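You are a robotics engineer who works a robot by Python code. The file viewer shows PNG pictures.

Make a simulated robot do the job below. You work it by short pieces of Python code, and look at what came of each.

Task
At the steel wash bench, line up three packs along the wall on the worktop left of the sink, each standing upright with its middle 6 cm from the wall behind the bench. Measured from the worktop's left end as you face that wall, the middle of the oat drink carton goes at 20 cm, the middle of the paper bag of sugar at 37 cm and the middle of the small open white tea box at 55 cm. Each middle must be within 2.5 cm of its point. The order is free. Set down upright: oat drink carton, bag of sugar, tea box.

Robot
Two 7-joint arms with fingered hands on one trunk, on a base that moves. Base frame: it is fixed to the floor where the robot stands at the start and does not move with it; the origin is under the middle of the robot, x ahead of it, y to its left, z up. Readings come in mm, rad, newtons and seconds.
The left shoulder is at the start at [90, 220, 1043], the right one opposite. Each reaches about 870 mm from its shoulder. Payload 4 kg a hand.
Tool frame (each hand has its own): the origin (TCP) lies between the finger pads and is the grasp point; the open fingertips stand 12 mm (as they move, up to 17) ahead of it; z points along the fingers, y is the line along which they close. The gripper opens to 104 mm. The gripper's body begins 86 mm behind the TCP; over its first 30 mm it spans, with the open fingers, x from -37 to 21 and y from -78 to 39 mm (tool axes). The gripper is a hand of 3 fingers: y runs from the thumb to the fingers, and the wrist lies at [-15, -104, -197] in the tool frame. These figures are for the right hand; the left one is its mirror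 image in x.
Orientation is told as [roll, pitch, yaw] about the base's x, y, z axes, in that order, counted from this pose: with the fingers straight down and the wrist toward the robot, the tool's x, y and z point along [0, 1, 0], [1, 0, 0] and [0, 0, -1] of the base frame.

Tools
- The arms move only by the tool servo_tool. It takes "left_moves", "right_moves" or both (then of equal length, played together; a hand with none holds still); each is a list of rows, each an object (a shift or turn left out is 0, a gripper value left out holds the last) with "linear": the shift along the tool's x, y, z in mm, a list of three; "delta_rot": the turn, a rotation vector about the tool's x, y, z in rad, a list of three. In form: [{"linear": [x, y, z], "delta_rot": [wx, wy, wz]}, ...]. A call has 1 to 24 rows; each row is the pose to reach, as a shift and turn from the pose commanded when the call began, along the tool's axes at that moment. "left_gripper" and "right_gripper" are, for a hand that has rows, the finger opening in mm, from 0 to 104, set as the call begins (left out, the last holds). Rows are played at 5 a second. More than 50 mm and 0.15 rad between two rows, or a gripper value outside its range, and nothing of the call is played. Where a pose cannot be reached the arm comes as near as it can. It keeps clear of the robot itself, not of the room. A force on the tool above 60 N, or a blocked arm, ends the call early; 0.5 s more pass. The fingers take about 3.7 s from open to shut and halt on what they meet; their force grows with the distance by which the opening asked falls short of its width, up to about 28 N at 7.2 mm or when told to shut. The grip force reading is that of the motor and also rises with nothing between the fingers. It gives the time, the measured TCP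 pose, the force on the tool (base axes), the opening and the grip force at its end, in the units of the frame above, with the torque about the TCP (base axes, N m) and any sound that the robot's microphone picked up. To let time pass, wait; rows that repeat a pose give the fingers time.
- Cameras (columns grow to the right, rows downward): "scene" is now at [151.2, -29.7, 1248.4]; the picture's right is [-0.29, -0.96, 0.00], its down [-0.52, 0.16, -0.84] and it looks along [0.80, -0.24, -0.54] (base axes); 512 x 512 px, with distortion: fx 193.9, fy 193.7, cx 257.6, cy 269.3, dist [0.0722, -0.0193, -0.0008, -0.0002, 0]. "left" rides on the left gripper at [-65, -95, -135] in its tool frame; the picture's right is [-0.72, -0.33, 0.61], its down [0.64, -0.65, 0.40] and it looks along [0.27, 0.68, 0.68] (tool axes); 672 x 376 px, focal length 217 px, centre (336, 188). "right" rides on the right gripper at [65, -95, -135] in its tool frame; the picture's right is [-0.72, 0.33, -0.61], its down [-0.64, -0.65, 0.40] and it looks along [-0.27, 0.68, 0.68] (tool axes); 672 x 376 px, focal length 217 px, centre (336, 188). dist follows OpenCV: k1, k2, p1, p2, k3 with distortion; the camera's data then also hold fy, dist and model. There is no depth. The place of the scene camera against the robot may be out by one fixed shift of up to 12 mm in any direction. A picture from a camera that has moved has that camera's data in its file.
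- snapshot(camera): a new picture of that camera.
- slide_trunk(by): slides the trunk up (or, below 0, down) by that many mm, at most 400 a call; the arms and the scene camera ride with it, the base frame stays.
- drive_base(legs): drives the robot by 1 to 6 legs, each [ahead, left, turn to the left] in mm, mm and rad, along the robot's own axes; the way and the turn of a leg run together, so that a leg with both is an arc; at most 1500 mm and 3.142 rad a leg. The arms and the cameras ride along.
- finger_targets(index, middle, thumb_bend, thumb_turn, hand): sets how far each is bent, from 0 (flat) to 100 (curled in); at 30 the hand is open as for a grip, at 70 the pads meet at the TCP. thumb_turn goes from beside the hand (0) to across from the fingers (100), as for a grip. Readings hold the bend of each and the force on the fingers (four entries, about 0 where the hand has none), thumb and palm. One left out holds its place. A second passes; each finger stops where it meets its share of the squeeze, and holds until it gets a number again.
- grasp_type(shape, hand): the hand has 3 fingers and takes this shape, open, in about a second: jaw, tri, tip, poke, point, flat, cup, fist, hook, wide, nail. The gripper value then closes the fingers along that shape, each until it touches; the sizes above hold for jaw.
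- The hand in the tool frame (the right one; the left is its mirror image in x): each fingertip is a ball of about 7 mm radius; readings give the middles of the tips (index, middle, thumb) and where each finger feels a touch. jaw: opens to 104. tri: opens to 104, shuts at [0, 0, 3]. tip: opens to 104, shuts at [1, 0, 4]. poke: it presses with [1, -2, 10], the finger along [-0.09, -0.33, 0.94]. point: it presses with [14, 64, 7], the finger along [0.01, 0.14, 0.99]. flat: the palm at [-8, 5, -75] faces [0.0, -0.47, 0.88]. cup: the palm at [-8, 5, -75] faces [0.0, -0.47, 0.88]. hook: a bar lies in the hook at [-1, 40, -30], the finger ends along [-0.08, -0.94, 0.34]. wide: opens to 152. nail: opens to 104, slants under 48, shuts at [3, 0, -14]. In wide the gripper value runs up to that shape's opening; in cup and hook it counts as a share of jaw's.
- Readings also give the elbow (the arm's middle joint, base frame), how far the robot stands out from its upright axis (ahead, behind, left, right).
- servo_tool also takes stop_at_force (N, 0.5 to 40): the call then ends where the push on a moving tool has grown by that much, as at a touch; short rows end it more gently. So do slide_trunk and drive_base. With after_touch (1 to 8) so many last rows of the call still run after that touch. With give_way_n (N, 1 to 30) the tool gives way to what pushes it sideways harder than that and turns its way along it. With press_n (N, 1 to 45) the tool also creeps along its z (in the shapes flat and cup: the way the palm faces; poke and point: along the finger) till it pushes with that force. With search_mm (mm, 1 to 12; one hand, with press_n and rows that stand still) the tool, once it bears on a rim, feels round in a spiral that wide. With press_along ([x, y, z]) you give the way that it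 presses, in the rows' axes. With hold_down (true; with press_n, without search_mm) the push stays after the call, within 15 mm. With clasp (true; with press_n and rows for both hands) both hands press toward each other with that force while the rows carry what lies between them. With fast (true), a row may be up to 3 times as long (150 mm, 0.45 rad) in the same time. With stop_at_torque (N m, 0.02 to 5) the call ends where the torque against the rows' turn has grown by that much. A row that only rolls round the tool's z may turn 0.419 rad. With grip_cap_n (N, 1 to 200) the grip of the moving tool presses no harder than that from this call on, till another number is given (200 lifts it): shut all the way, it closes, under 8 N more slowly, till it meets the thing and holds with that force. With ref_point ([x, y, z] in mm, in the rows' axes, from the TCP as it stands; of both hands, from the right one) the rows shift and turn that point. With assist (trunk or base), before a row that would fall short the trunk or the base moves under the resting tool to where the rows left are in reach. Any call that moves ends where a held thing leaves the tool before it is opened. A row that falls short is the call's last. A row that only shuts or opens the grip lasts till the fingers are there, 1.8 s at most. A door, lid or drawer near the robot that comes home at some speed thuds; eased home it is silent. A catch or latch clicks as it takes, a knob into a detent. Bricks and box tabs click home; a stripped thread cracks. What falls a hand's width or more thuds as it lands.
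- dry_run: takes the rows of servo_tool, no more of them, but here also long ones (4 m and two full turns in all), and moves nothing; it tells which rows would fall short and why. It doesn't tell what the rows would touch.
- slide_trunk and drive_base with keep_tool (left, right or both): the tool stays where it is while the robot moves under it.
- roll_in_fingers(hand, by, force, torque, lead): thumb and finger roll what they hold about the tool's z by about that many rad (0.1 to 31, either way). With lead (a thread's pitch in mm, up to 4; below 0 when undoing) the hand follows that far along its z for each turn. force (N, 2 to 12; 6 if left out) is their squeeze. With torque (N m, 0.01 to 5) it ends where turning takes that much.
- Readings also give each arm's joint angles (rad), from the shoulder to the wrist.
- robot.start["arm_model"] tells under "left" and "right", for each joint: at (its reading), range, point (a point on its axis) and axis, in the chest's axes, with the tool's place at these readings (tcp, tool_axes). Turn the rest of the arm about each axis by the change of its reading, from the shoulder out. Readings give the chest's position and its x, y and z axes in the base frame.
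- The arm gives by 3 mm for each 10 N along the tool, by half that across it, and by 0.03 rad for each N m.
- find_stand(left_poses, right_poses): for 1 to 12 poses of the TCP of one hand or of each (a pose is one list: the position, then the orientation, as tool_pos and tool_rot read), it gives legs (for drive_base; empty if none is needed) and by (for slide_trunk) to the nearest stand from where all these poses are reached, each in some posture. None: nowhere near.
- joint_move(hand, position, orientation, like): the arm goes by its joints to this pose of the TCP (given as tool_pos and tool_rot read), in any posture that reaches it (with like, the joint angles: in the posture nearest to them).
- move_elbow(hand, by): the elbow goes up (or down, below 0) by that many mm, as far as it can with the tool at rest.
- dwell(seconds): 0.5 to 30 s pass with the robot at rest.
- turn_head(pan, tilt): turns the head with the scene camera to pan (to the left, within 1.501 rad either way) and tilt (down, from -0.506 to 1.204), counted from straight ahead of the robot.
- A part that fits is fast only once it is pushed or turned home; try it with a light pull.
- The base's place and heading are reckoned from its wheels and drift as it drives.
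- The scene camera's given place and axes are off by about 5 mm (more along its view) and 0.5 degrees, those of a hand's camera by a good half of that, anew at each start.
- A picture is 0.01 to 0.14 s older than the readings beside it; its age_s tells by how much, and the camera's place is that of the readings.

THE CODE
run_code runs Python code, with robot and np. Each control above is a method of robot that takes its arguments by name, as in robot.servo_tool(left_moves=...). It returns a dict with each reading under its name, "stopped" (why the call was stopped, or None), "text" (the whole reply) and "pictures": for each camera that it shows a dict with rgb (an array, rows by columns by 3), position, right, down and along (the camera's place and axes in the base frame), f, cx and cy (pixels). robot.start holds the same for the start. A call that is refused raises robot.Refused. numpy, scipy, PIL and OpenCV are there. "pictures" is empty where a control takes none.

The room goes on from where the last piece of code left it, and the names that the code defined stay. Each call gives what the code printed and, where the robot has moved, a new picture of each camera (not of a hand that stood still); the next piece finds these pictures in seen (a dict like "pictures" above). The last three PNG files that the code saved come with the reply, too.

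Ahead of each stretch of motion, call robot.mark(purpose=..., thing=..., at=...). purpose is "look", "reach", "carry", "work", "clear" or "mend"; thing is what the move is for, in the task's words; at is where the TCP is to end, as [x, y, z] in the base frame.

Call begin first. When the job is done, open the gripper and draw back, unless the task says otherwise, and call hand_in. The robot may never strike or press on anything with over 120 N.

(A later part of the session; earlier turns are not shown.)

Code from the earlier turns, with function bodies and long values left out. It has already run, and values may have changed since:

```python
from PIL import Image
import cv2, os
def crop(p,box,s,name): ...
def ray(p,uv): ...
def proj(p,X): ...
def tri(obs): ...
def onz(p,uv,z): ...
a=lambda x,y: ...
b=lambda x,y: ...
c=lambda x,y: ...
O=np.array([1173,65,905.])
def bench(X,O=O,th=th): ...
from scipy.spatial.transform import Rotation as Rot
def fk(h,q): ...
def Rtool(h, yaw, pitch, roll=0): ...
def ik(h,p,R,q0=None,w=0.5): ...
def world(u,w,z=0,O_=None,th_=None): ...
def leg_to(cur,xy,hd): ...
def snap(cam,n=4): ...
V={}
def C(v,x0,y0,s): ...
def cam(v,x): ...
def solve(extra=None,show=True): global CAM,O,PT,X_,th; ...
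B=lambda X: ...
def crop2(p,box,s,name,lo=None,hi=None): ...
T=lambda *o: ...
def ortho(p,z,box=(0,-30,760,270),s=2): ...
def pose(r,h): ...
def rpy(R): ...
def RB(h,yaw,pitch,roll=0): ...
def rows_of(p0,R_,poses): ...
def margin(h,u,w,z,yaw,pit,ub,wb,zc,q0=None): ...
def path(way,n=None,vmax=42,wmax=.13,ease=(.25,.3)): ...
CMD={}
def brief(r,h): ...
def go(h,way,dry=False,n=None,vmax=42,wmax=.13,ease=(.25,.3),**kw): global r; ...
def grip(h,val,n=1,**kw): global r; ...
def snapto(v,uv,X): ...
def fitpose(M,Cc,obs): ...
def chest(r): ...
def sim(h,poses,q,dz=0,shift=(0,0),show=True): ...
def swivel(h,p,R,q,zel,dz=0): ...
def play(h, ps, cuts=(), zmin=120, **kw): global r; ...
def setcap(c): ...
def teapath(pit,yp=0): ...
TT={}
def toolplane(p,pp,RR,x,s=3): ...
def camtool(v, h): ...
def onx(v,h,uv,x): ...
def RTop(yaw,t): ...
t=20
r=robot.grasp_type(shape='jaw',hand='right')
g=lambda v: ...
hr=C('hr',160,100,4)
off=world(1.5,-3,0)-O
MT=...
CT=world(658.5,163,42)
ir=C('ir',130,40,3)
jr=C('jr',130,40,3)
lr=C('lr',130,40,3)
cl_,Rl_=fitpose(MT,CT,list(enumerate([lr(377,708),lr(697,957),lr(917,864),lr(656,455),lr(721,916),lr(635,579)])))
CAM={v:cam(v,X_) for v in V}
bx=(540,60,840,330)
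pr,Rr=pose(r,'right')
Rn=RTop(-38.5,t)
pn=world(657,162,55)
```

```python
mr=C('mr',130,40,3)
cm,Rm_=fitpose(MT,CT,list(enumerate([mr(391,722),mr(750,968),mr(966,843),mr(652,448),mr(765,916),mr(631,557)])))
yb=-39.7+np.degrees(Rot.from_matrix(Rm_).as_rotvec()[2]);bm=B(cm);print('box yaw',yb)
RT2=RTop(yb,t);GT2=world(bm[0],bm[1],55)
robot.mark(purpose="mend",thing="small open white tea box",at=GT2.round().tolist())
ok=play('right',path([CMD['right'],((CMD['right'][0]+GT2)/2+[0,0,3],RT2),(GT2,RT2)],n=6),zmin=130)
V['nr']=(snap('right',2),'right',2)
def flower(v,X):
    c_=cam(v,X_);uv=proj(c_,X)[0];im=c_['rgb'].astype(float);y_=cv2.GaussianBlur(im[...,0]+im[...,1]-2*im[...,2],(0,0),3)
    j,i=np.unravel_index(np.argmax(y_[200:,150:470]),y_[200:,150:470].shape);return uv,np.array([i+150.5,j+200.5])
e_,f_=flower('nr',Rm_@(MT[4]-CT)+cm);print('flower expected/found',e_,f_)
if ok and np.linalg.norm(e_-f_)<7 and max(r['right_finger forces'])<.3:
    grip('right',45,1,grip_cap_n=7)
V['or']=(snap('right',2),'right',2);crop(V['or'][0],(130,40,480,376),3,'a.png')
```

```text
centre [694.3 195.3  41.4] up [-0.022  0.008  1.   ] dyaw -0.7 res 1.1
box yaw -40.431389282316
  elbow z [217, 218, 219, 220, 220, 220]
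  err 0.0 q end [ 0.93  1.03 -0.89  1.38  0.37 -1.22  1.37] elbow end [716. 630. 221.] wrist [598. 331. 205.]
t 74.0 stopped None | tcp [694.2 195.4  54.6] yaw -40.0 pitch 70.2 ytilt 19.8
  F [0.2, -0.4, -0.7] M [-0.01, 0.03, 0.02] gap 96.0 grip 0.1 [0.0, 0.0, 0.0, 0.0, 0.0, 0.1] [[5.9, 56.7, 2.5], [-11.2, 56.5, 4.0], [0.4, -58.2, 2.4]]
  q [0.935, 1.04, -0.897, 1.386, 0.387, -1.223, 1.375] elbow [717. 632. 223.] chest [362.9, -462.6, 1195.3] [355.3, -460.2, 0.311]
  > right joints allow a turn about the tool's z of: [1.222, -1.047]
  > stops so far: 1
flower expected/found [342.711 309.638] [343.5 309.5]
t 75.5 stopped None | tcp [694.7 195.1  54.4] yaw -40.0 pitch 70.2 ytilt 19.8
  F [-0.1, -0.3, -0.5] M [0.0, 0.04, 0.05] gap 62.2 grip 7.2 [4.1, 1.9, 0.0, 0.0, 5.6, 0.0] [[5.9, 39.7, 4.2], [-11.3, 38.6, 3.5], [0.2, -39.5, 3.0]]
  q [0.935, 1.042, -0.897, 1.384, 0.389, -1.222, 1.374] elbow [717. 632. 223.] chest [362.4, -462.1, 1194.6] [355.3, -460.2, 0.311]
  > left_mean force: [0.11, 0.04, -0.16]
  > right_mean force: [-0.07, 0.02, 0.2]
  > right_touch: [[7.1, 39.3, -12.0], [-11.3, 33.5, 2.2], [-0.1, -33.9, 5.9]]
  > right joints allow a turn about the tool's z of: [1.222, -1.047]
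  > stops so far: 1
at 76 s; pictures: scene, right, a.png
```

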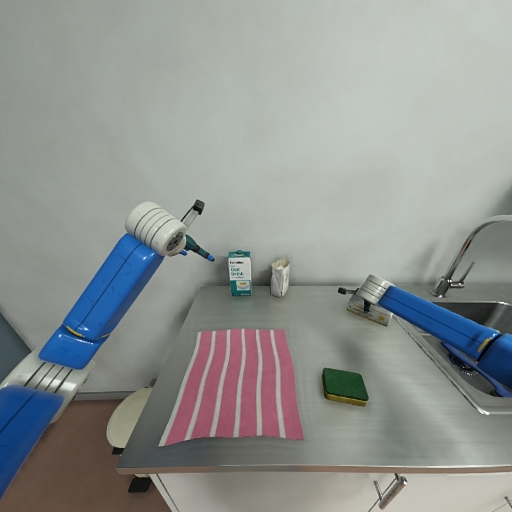

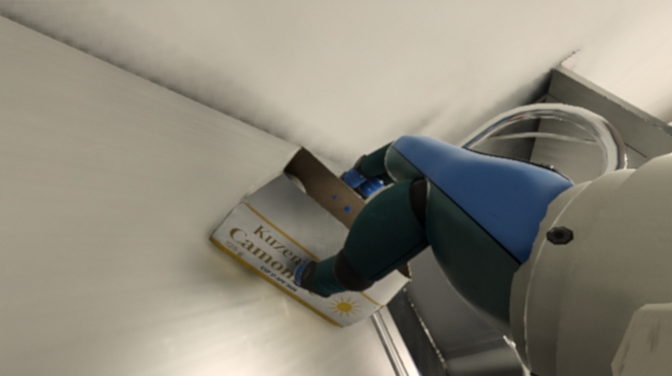

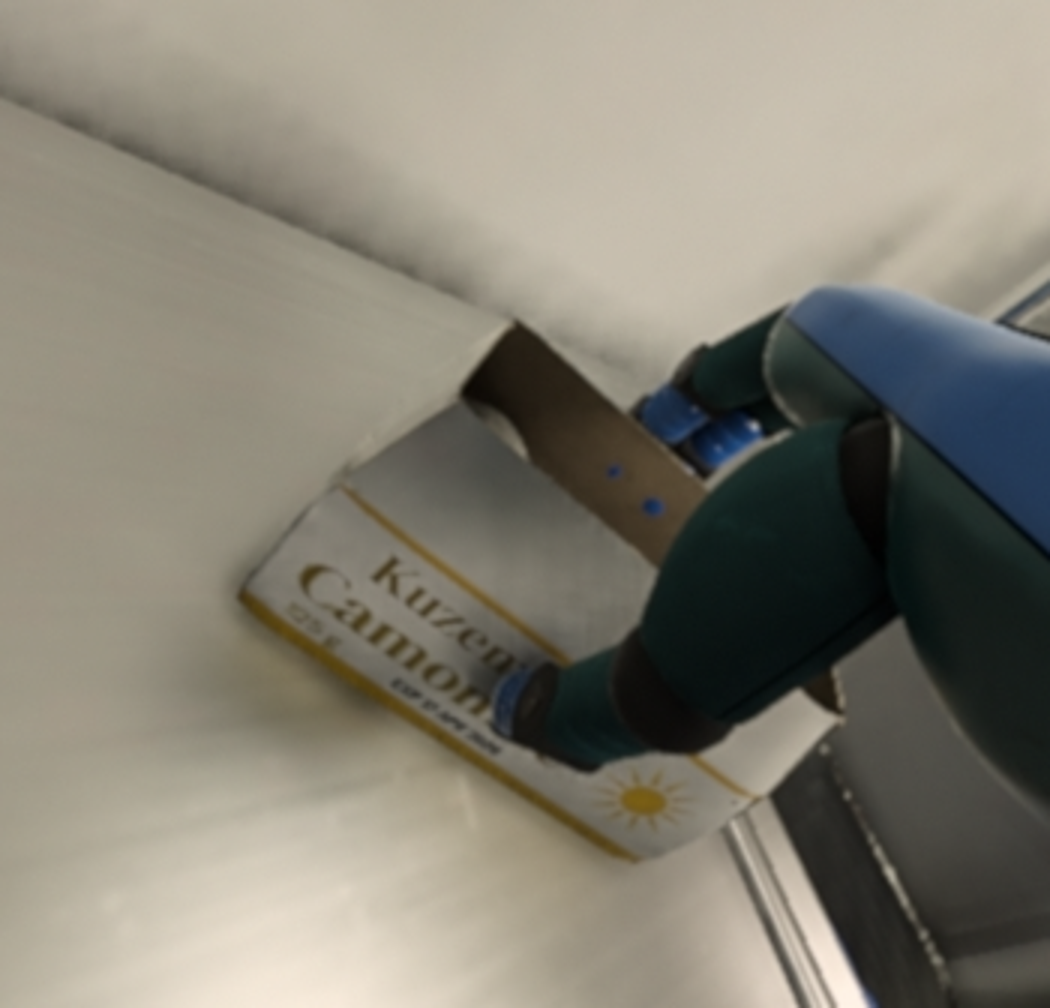

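```python
or_=C('or',130,40,3)
co,Ro=fitpose(MT,CT,list(enumerate([or_(236,599),or_(641,862),or_(845,716),or_(515,317),or_(643,801),or_(460,393)])))
RP=RTop(0,t);tT=world(551.5,50,55)
robot.mark(purpose="carry",thing="small open white tea box",at=tT.round().tolist())
b_=B(CMD['right'][0])
ps=path([CMD['right'],(world(*(b_+[-1,-1,13])),RT2),(world(625,125,82),RTop(-19,t)),(world(552.5,56,68),RP)],vmax=25,wmax=.09,ease=(.35,.3))
ok=play('right',ps,zmin=130)
V['pr']=(snap('right',3),'right',2);crop(V['pr'][0],(130,40,480,376),3,'a.png')
```

```text
centre [697.3 193.6  40.5] up [-0.019  0.001  1.   ] dyaw -0.9 res 0.7
  elbow z [223, 226, 229, 231, 232, 232, 233, 234, 235, 236, 237, 237, 238, 239]
  err 0.0 q end [ 1.23  0.62 -0.92  0.58  1.01 -0.55  0.28] elbow end [586. 542. 240.] wrist [568. 222. 218.]
t 79.5 stopped None | tcp [552.1  54.7  68.8] yaw 0.4 pitch 70.0 ytilt 20.0
  F [-0.1, 0.0, -2.1] M [-0.01, -0.02, 0.0] gap 60.7 grip 6.6 [3.2, 2.5, 0.0, 0.1, 6.0, 0.0] [[6.4, 37.4, 3.8], [-11.3, 38.6, 3.5], [-1.1, -37.0, 2.1]]
  q [1.232, 0.637, -0.934, 0.611, 1.0, -0.559, 0.316] elbow [590. 546. 240.] chest [363.8, -463.1, 1196.6] [355.3, -460.2, 0.311]
  > right_touch: [[7.0, 33.9, 3.3], [-11.2, 32.7, 2.7], [-0.8, -31.9, 3.6]]
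  > right joints allow a turn about the tool's z of: [0.698, 0.0]
  > stops so far: 1
at 80 s; pictures: scene, right, a.png
```

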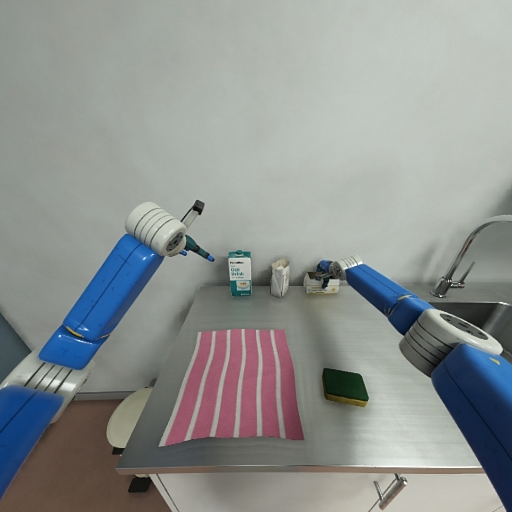

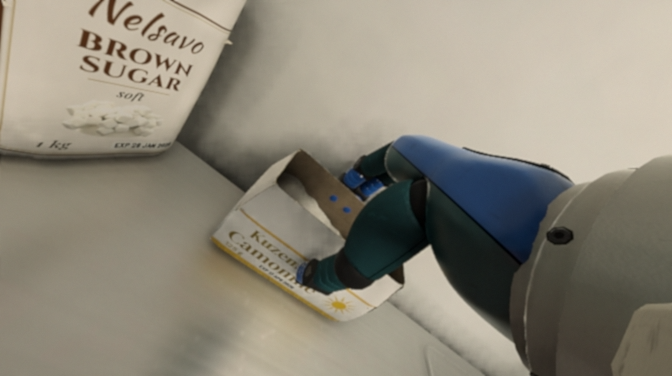

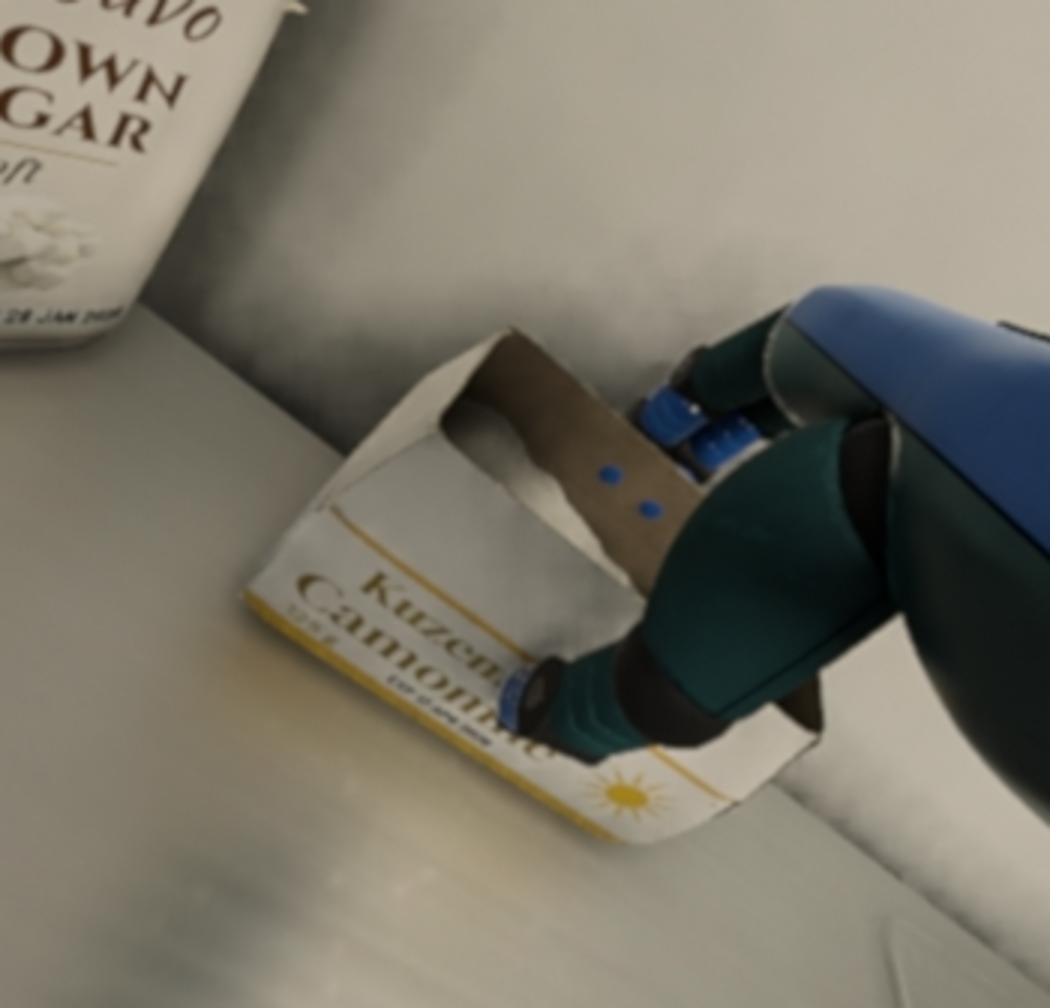

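```python
pr_=C('pr',130,40,3);CAM['pr']=cam('pr',X_)
cp_,Rp_=fitpose(MT,CT,list(enumerate([pr_(241,598),pr_(628,845),pr_(822,738),pr_(510,325),pr_(627,795),pr_(439,425)])))
print(np.array([B(x) for x in (MT-CT)@Rp_.T+cp_]).round(1))
print('back edge',[B(onz(CAM['pr'],pr_(*q)[1],O[2])).round(1) for q in [(140,300),(343,457),(775,783),(1040,985)]])
print('sink rim',B(onz(CAM['pr'],pr_(893,980)[1],O[2]+1)),'sugar corner',B(onz(CAM['pr'],(0,152),O[2]+2)))
```

```text
centre [554.6  49.7  51.6] up [-0.002  0.135  0.991] dyaw 39.9 res 1.4
[[486.5  71.5   7.3]
 [622.5  71.5   9.3]
 [615.3  74.6  88.4]
 [492.4  31.7  95.8]
 [597.3  80.4  36.1]
 [493.1  79.2  90. ]]
back edge [array([402.2,  -2.6,   0. ]), array([481.5,  -1.6,   0. ]), array([716.6,  -3. ,   0. ]), array([938.6,  -3. ,   0. ])]
sink rim [780.142  49.97    1.   ] sugar corner [374.169  93.748   2.   ]
at 80 s; pictures: none, as the robot has not moved
```

```python
CMD['right']=pose(r,'right');tT=world(549.5,51.5,55)
robot.mark(purpose="carry",thing="small open white tea box",at=tT.round().tolist())
go('right',[(world(549.5,57.5,60.5),RP),(tT,RP)],n=6,ease=(.1,.2),stop_at_force=5)
V['qr']=(snap('right',3),'right',2);crop(V['qr'][0],(130,40,480,376),3,'a.png')
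```

```text
t 81.2 stopped stopped in row 6 (right hand): the force on the tool changed by as much as was asked; the commanded pose now lies on the row's line, as far along as the tool got | tcp [550.1  55.6  60. ] yaw 0.6 pitch 70.1 ytilt 19.9
  F [-0.3, -0.2, 0.7] M [-0.04, 0.03, 0.0] gap 60.3 grip 7.1 [3.5, 2.6, 0.1, 0.1, 5.9, 0.0] [[6.4, 37.4, 3.8], [-11.1, 39.0, 3.2], [-1.1, -37.0, 2.1]]
  q [1.225, 0.623, -0.93, 0.595, 0.997, -0.546, 0.312] elbow [588. 544. 238.] chest [362.0, -461.7, 1195.5] [355.3, -460.2, 0.312]
  > right_touch: [[6.3, 32.8, 3.8], [-11.2, 33.3, 1.9], [-1.3, -31.8, 4.1]]
  > right joints allow a turn about the tool's z of: [0.698, 0.0]
  > stops so far: 1
  > stopped in row 6 (right hand): the force on the tool changed by as much as was asked; the commanded pose now lies on the row's line, as far along as the tool got
at 81 s; pictures: scene, right, a.png
```

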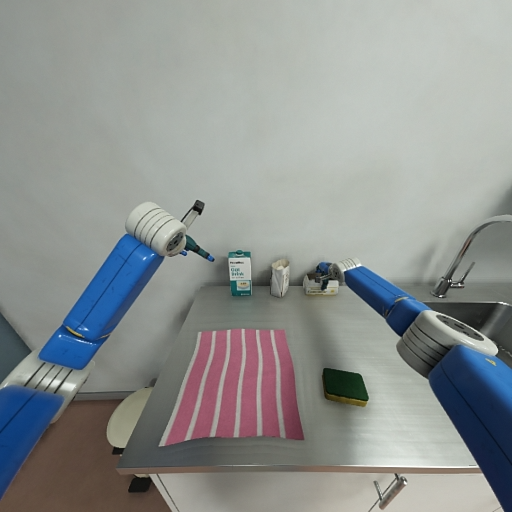

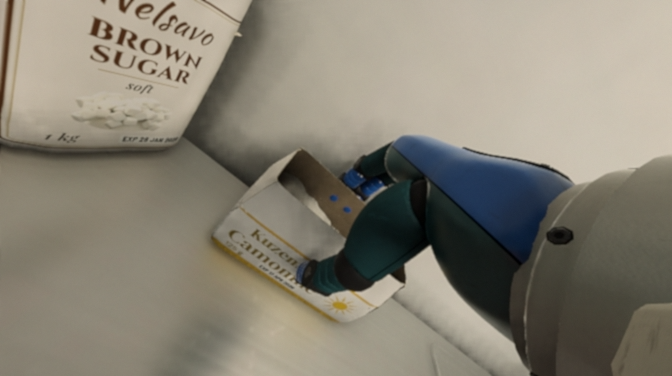

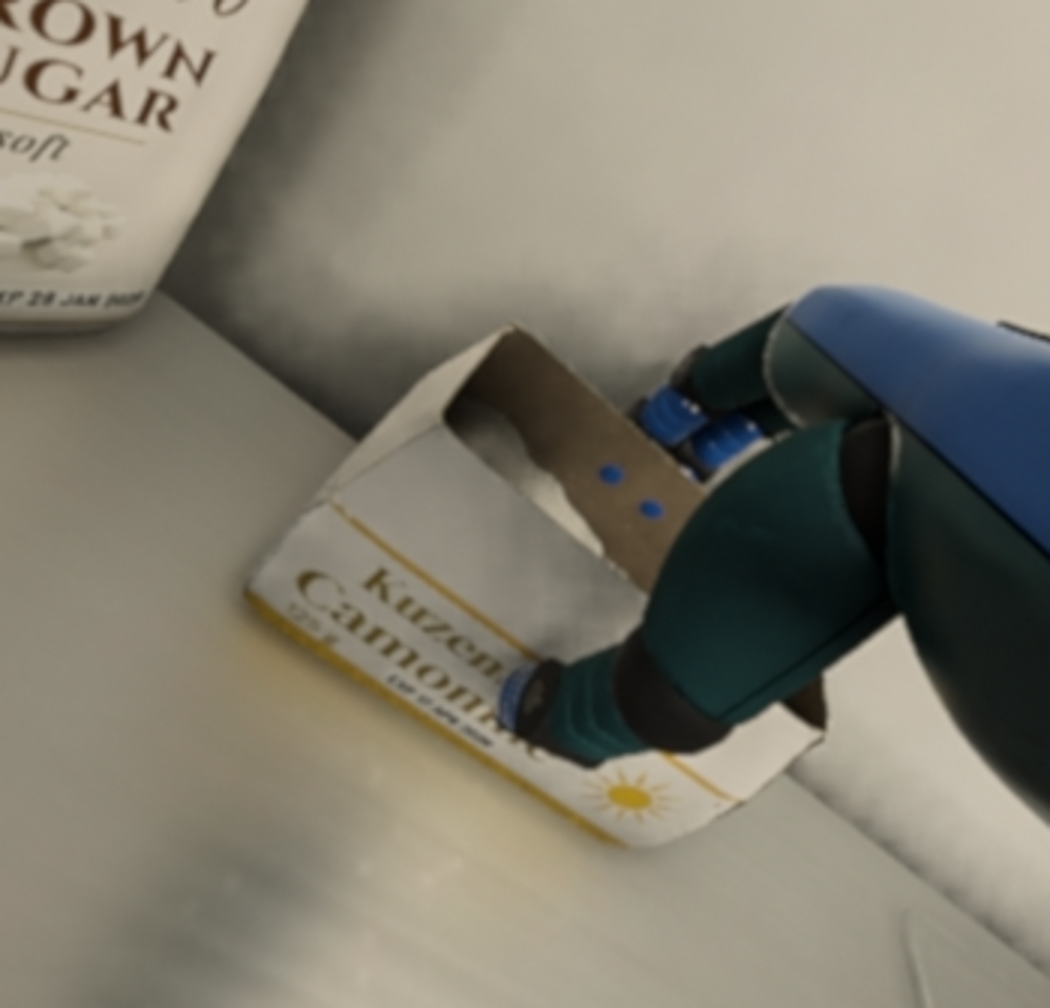

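```python
CMD['right']=pose(r,'right');b_=B(CMD['right'][0]);Rq=CMD['right'][1]
robot.mark(purpose="clear",thing="small open white tea box",at=world(*(b_+[0,-4,1])).round().tolist())
go('right',[(world(*(b_+[0,-4,1])),Rq)],n=5,right_gripper=92)
V['rr']=(snap('right',3),'right',2);crop(V['rr'][0],(130,40,480,376),3,'a.png')
```

```text
t 83.5 stopped None | tcp [549.   51.2  60.4] yaw -0.1 pitch 69.8 ytilt 20.2
  F [0.5, 0.4, -0.6] M [-0.03, 0.04, -0.05] gap 91.1 grip 0.0 [0.1, 0.0, 0.1, 0.0, 0.0, 0.0] [[5.8, 53.5, 4.2], [-12.0, 53.8, 4.0], [-0.3, -54.3, 2.6]]
  q [1.239, 0.597, -0.922, 0.534, 1.026, -0.531, 0.262] elbow [578. 540. 241.] chest [362.4, -461.6, 1195.6] [355.3, -460.2, 0.311]
  > right joints allow a turn about the tool's z of: [0.0, 0.0]
  > stops so far: 1
at 84 s; pictures: scene, right, a.png
```

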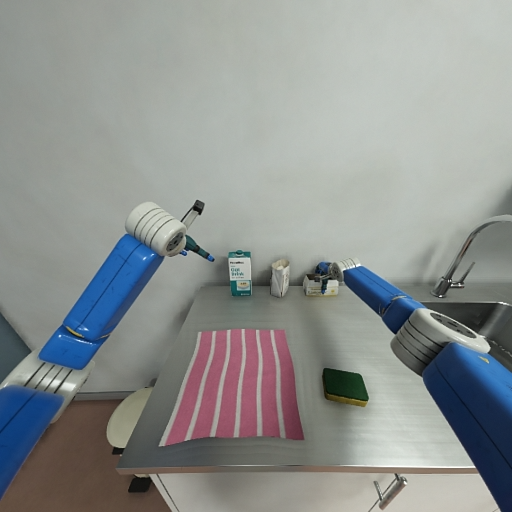

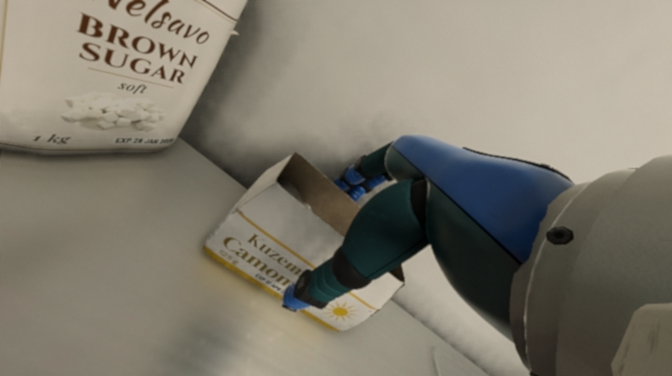

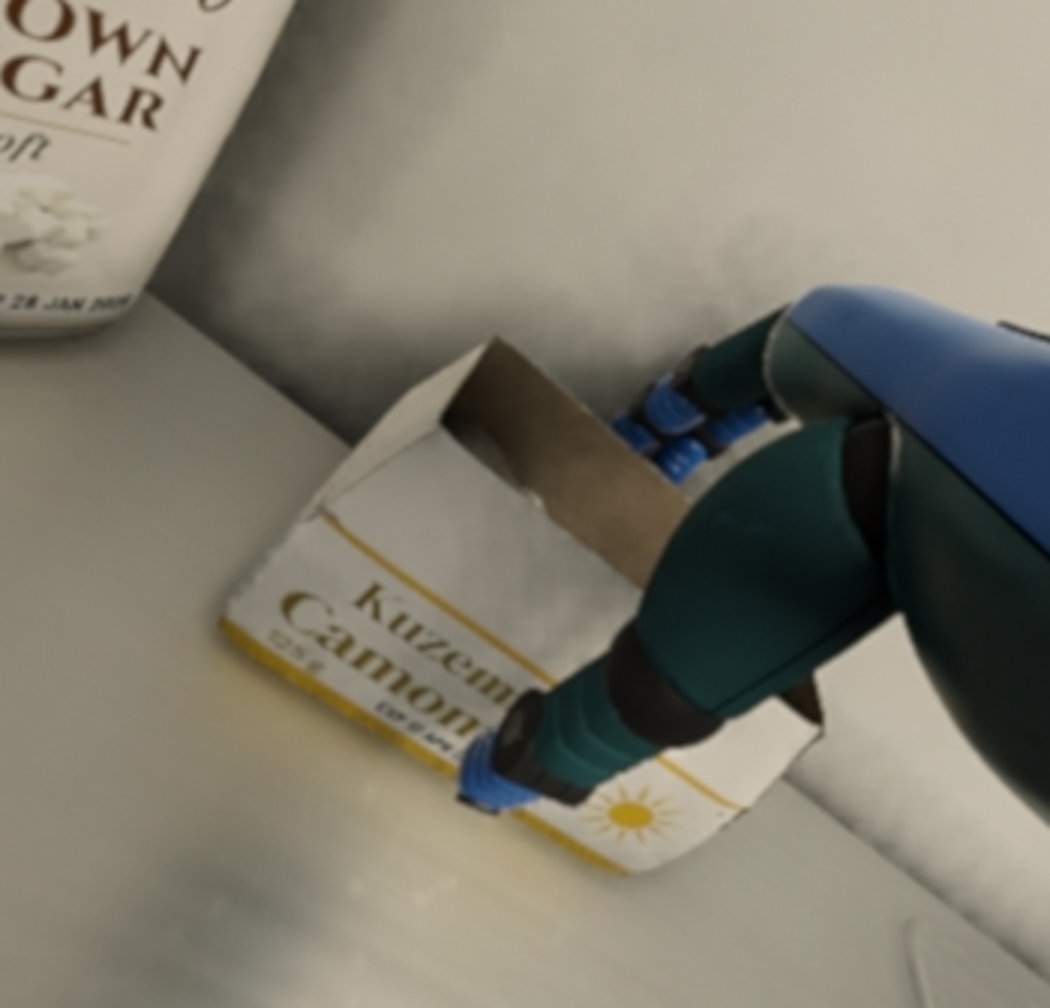

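```python
rr=C('rr',130,40,3)
cr_,Rr_=fitpose(MT,CT,list(enumerate([rr(218,627),rr(630,875),rr(824,732),rr(496,335),rr(630,814),rr(440,422)])))
assert abs(B(cr_)[0]-551)<8 and abs(B(cr_)[1]-47)<8
CMD['right']=pose(r,'right');b_=B(CMD['right'][0]);Rq=CMD['right'][1];end=world(580,330,290)
robot.mark(purpose="clear",thing="small open white tea box",at=end.round().tolist())
play('right',path([CMD['right'],(world(*(b_+[0,0,30])),Rq),(world(*(b_+[0,5,65])),Rq),(world(562,160,215),RTop(0,14)),(end,RTop(0,5))],vmax=38,ease=(.4,.3)),zmin=130)
for k_ in ('scene','left','right'): V['z'+k_[0]]=(snap(k_),k_,2)
CAM={v:cam(v,X_) for v in V}
Image.fromarray(np.vstack([ortho(CAM[v],1.5,(-40,-30,700,140)) for v in ('zr','zl','zs')])).save('a.png')
Image.fromarray(np.vstack([ortho(CAM['zr'],z,(-40,-30,700,140)) for z in (189,144,83)])).save('b.png')
Image.fromarray(np.hstack([ortho(CAM[v],1.5,(-40,-30,900,650),1) for v in ('1s','zs')])).save('c.png')
```

```text
centre [552.4  50.7  41.6] up [-0.01   0.011  1.   ] dyaw 40.5 res 1.1
  elbow z [241, 245, 251, 259, 268, 277, 286, 296, 307, 318, 328, 338, 346, 352, 356, 357]
  err 0.0 q end [ 1.23  1.46 -0.73  1.81  1.36 -1.36  0.67] elbow end [766. 695. 357.] wrist [595. 451. 477.]
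t 87.9 stopped None | tcp [582.2 328.5 288.6] yaw 2.0 pitch 85.2 ytilt 4.8
  F [-0.5, -0.3, 0.2] M [-0.01, 0.01, 0.0] gap 91.2 grip 0.1 [0.0, 0.1, 0.1, 0.0, 0.1, 0.0] [[5.8, 53.5, 4.2], [-12.0, 53.8, 4.0], [-0.3, -54.3, 2.6]]
  q [1.227, 1.461, -0.723, 1.81, 1.367, -1.36, 0.672] elbow [765. 698. 359.] chest [362.8, -462.6, 1196.7] [355.3, -460.2, 0.311]
  > right joints allow a turn about the tool's z of: [2.618, -1.92]
  > stops so far: 1
at 88 s; pictures: scene, right, a.png, b.png, c.png
```

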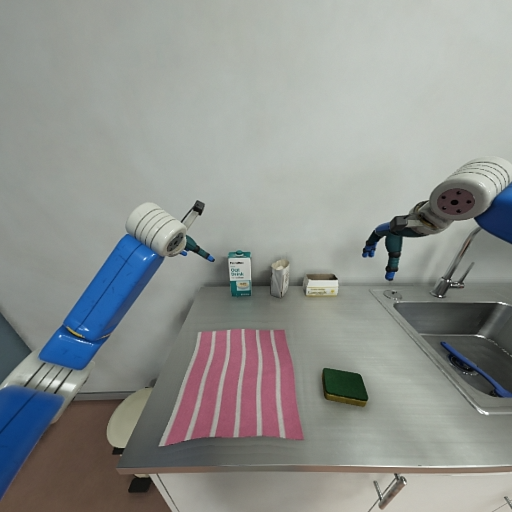

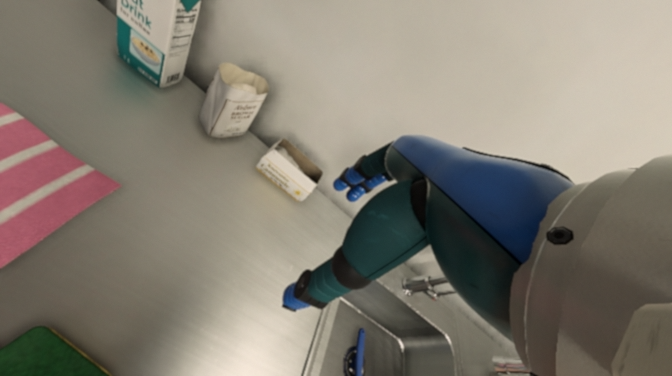

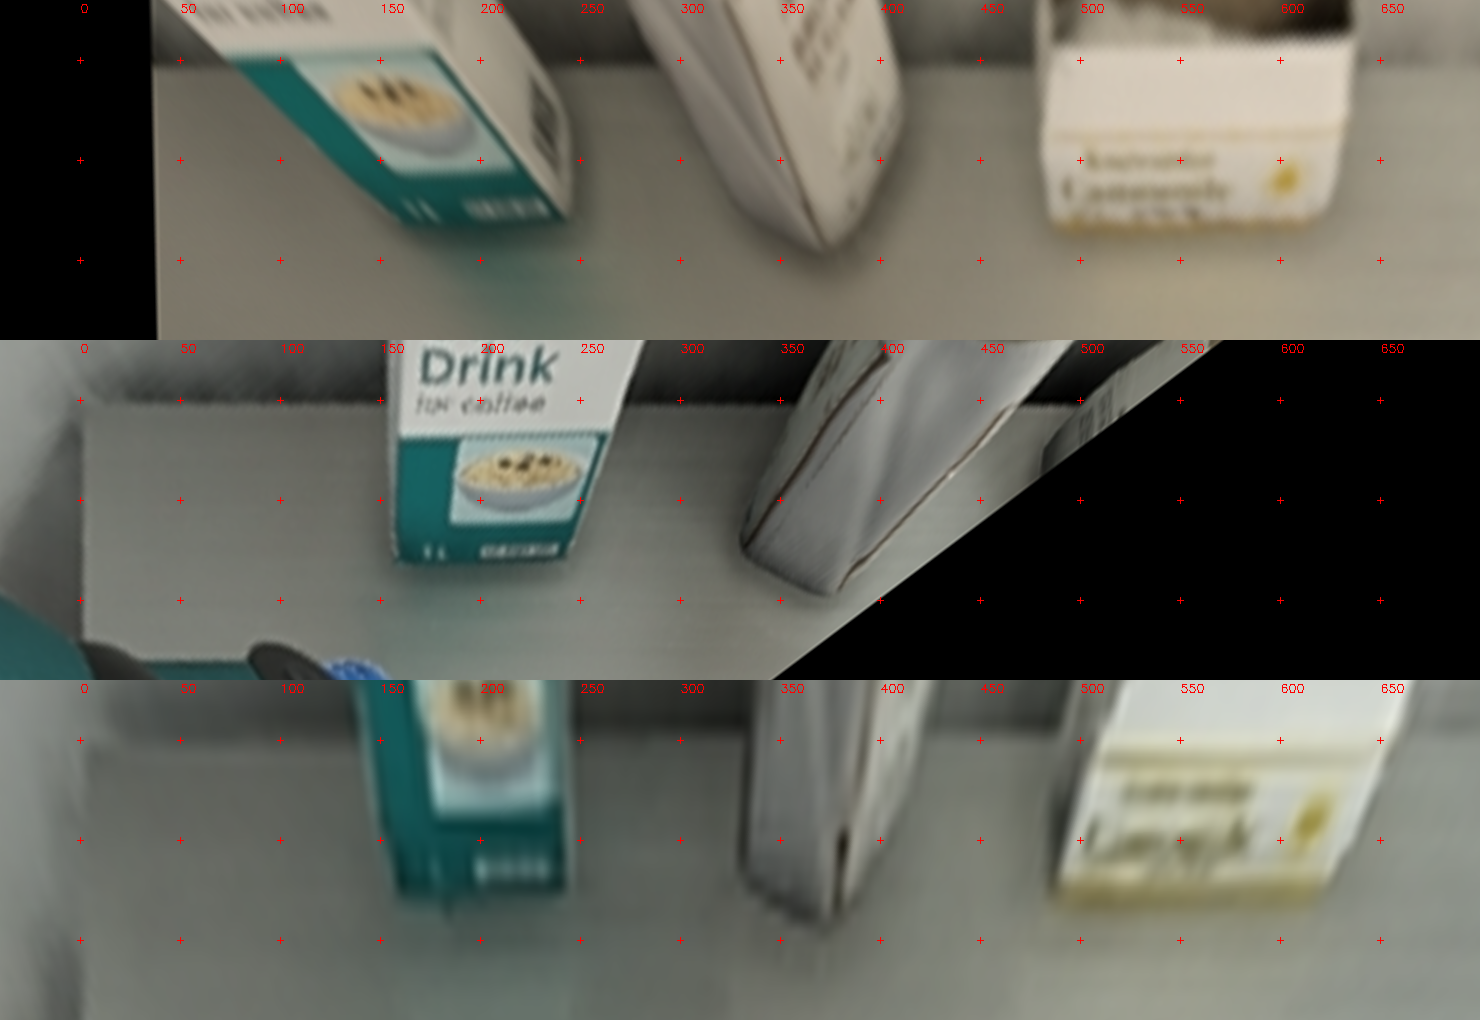

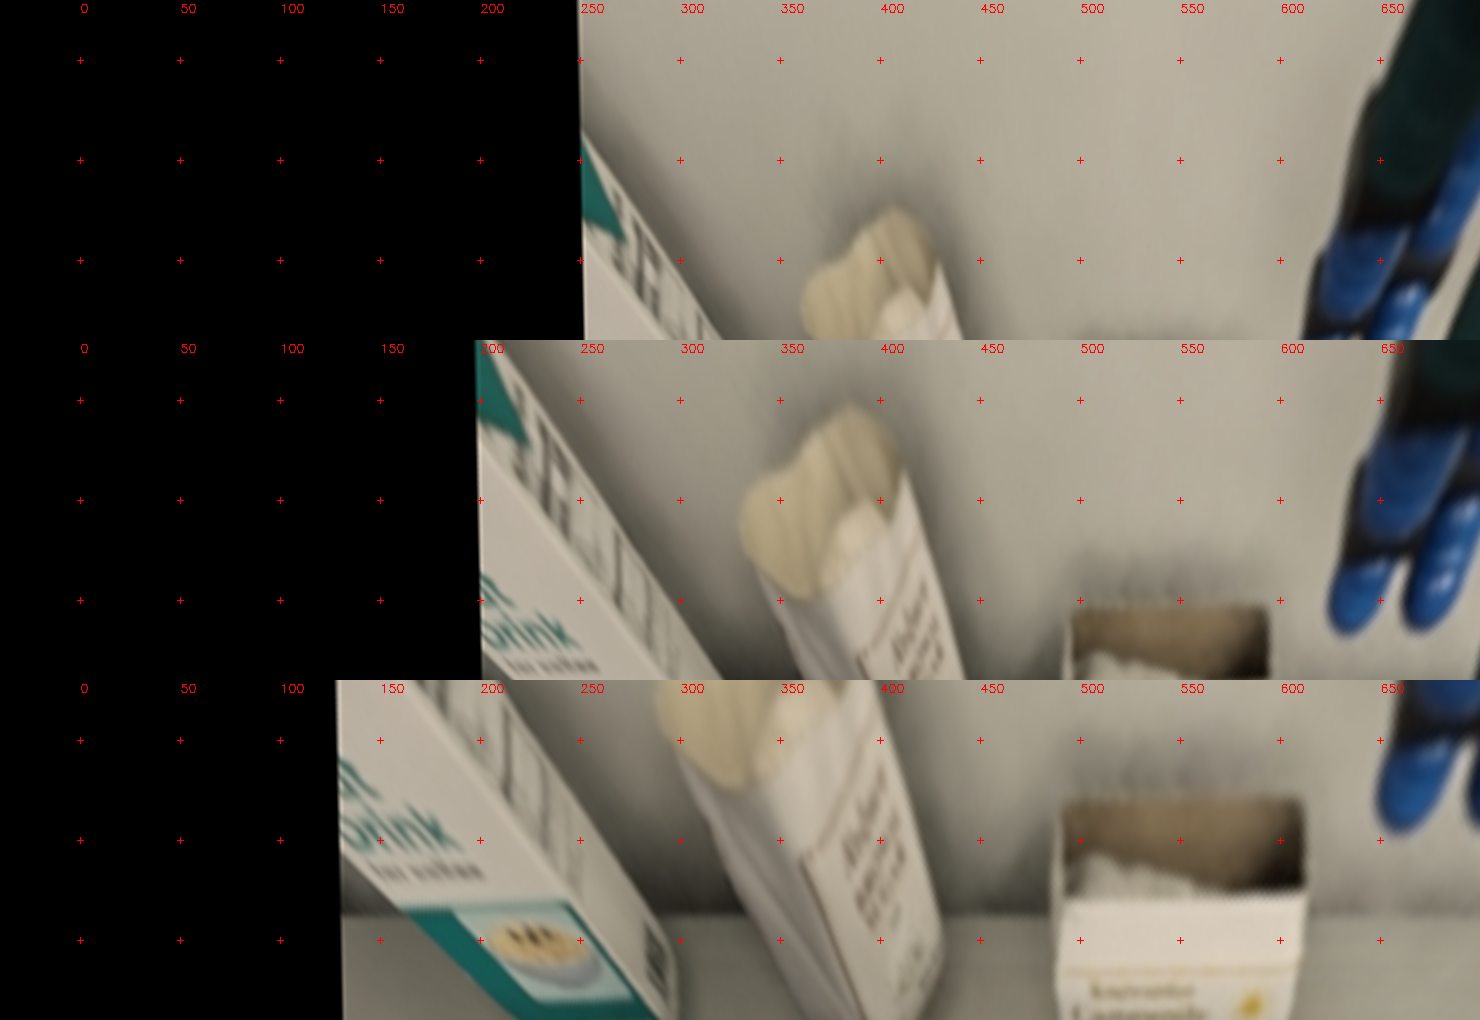

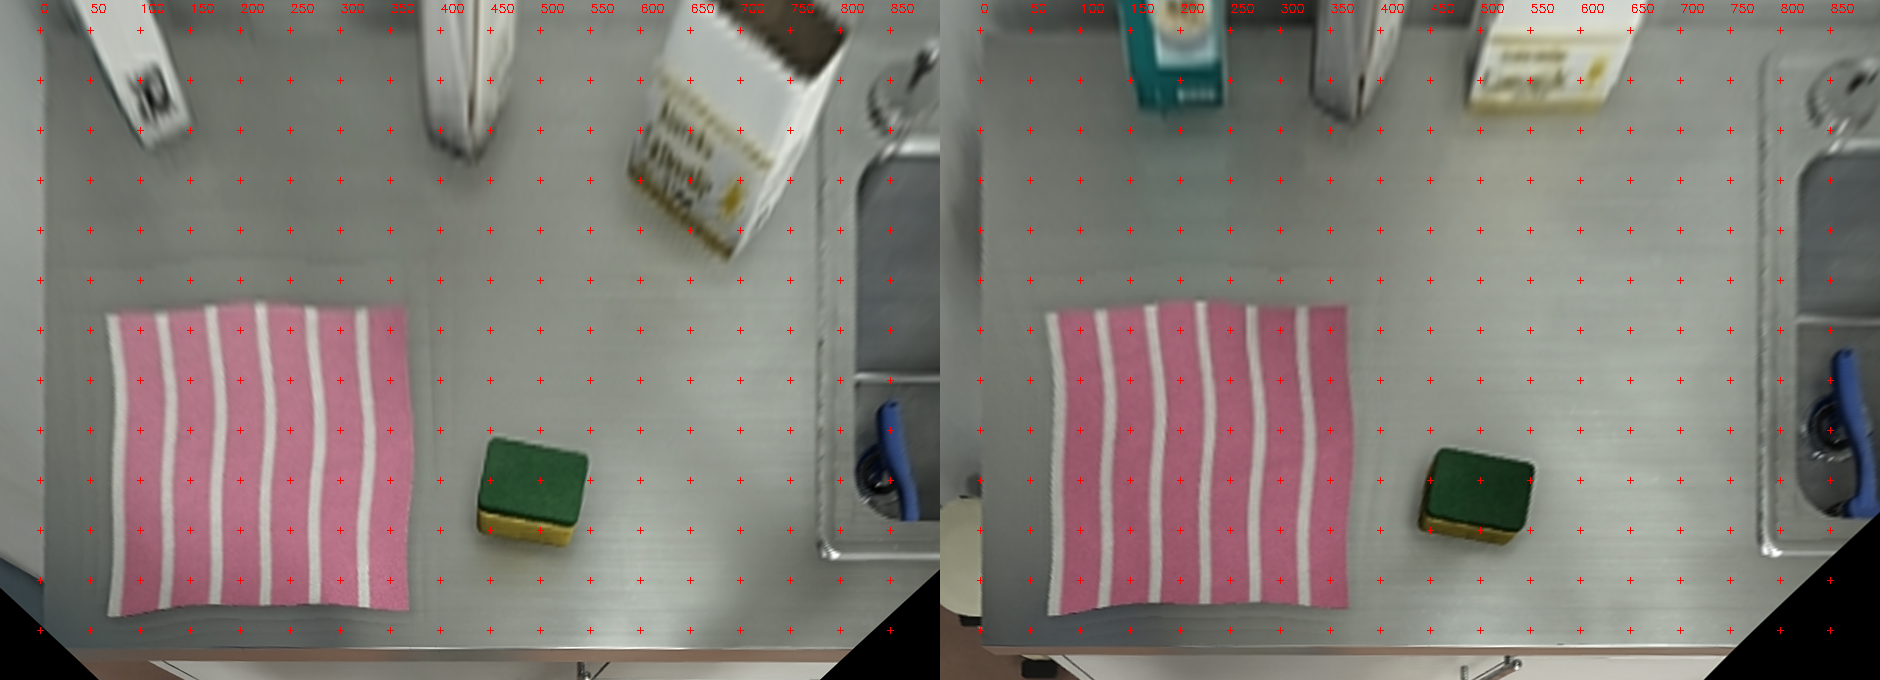

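Request:
hand_in()

```text
Handed in.
```

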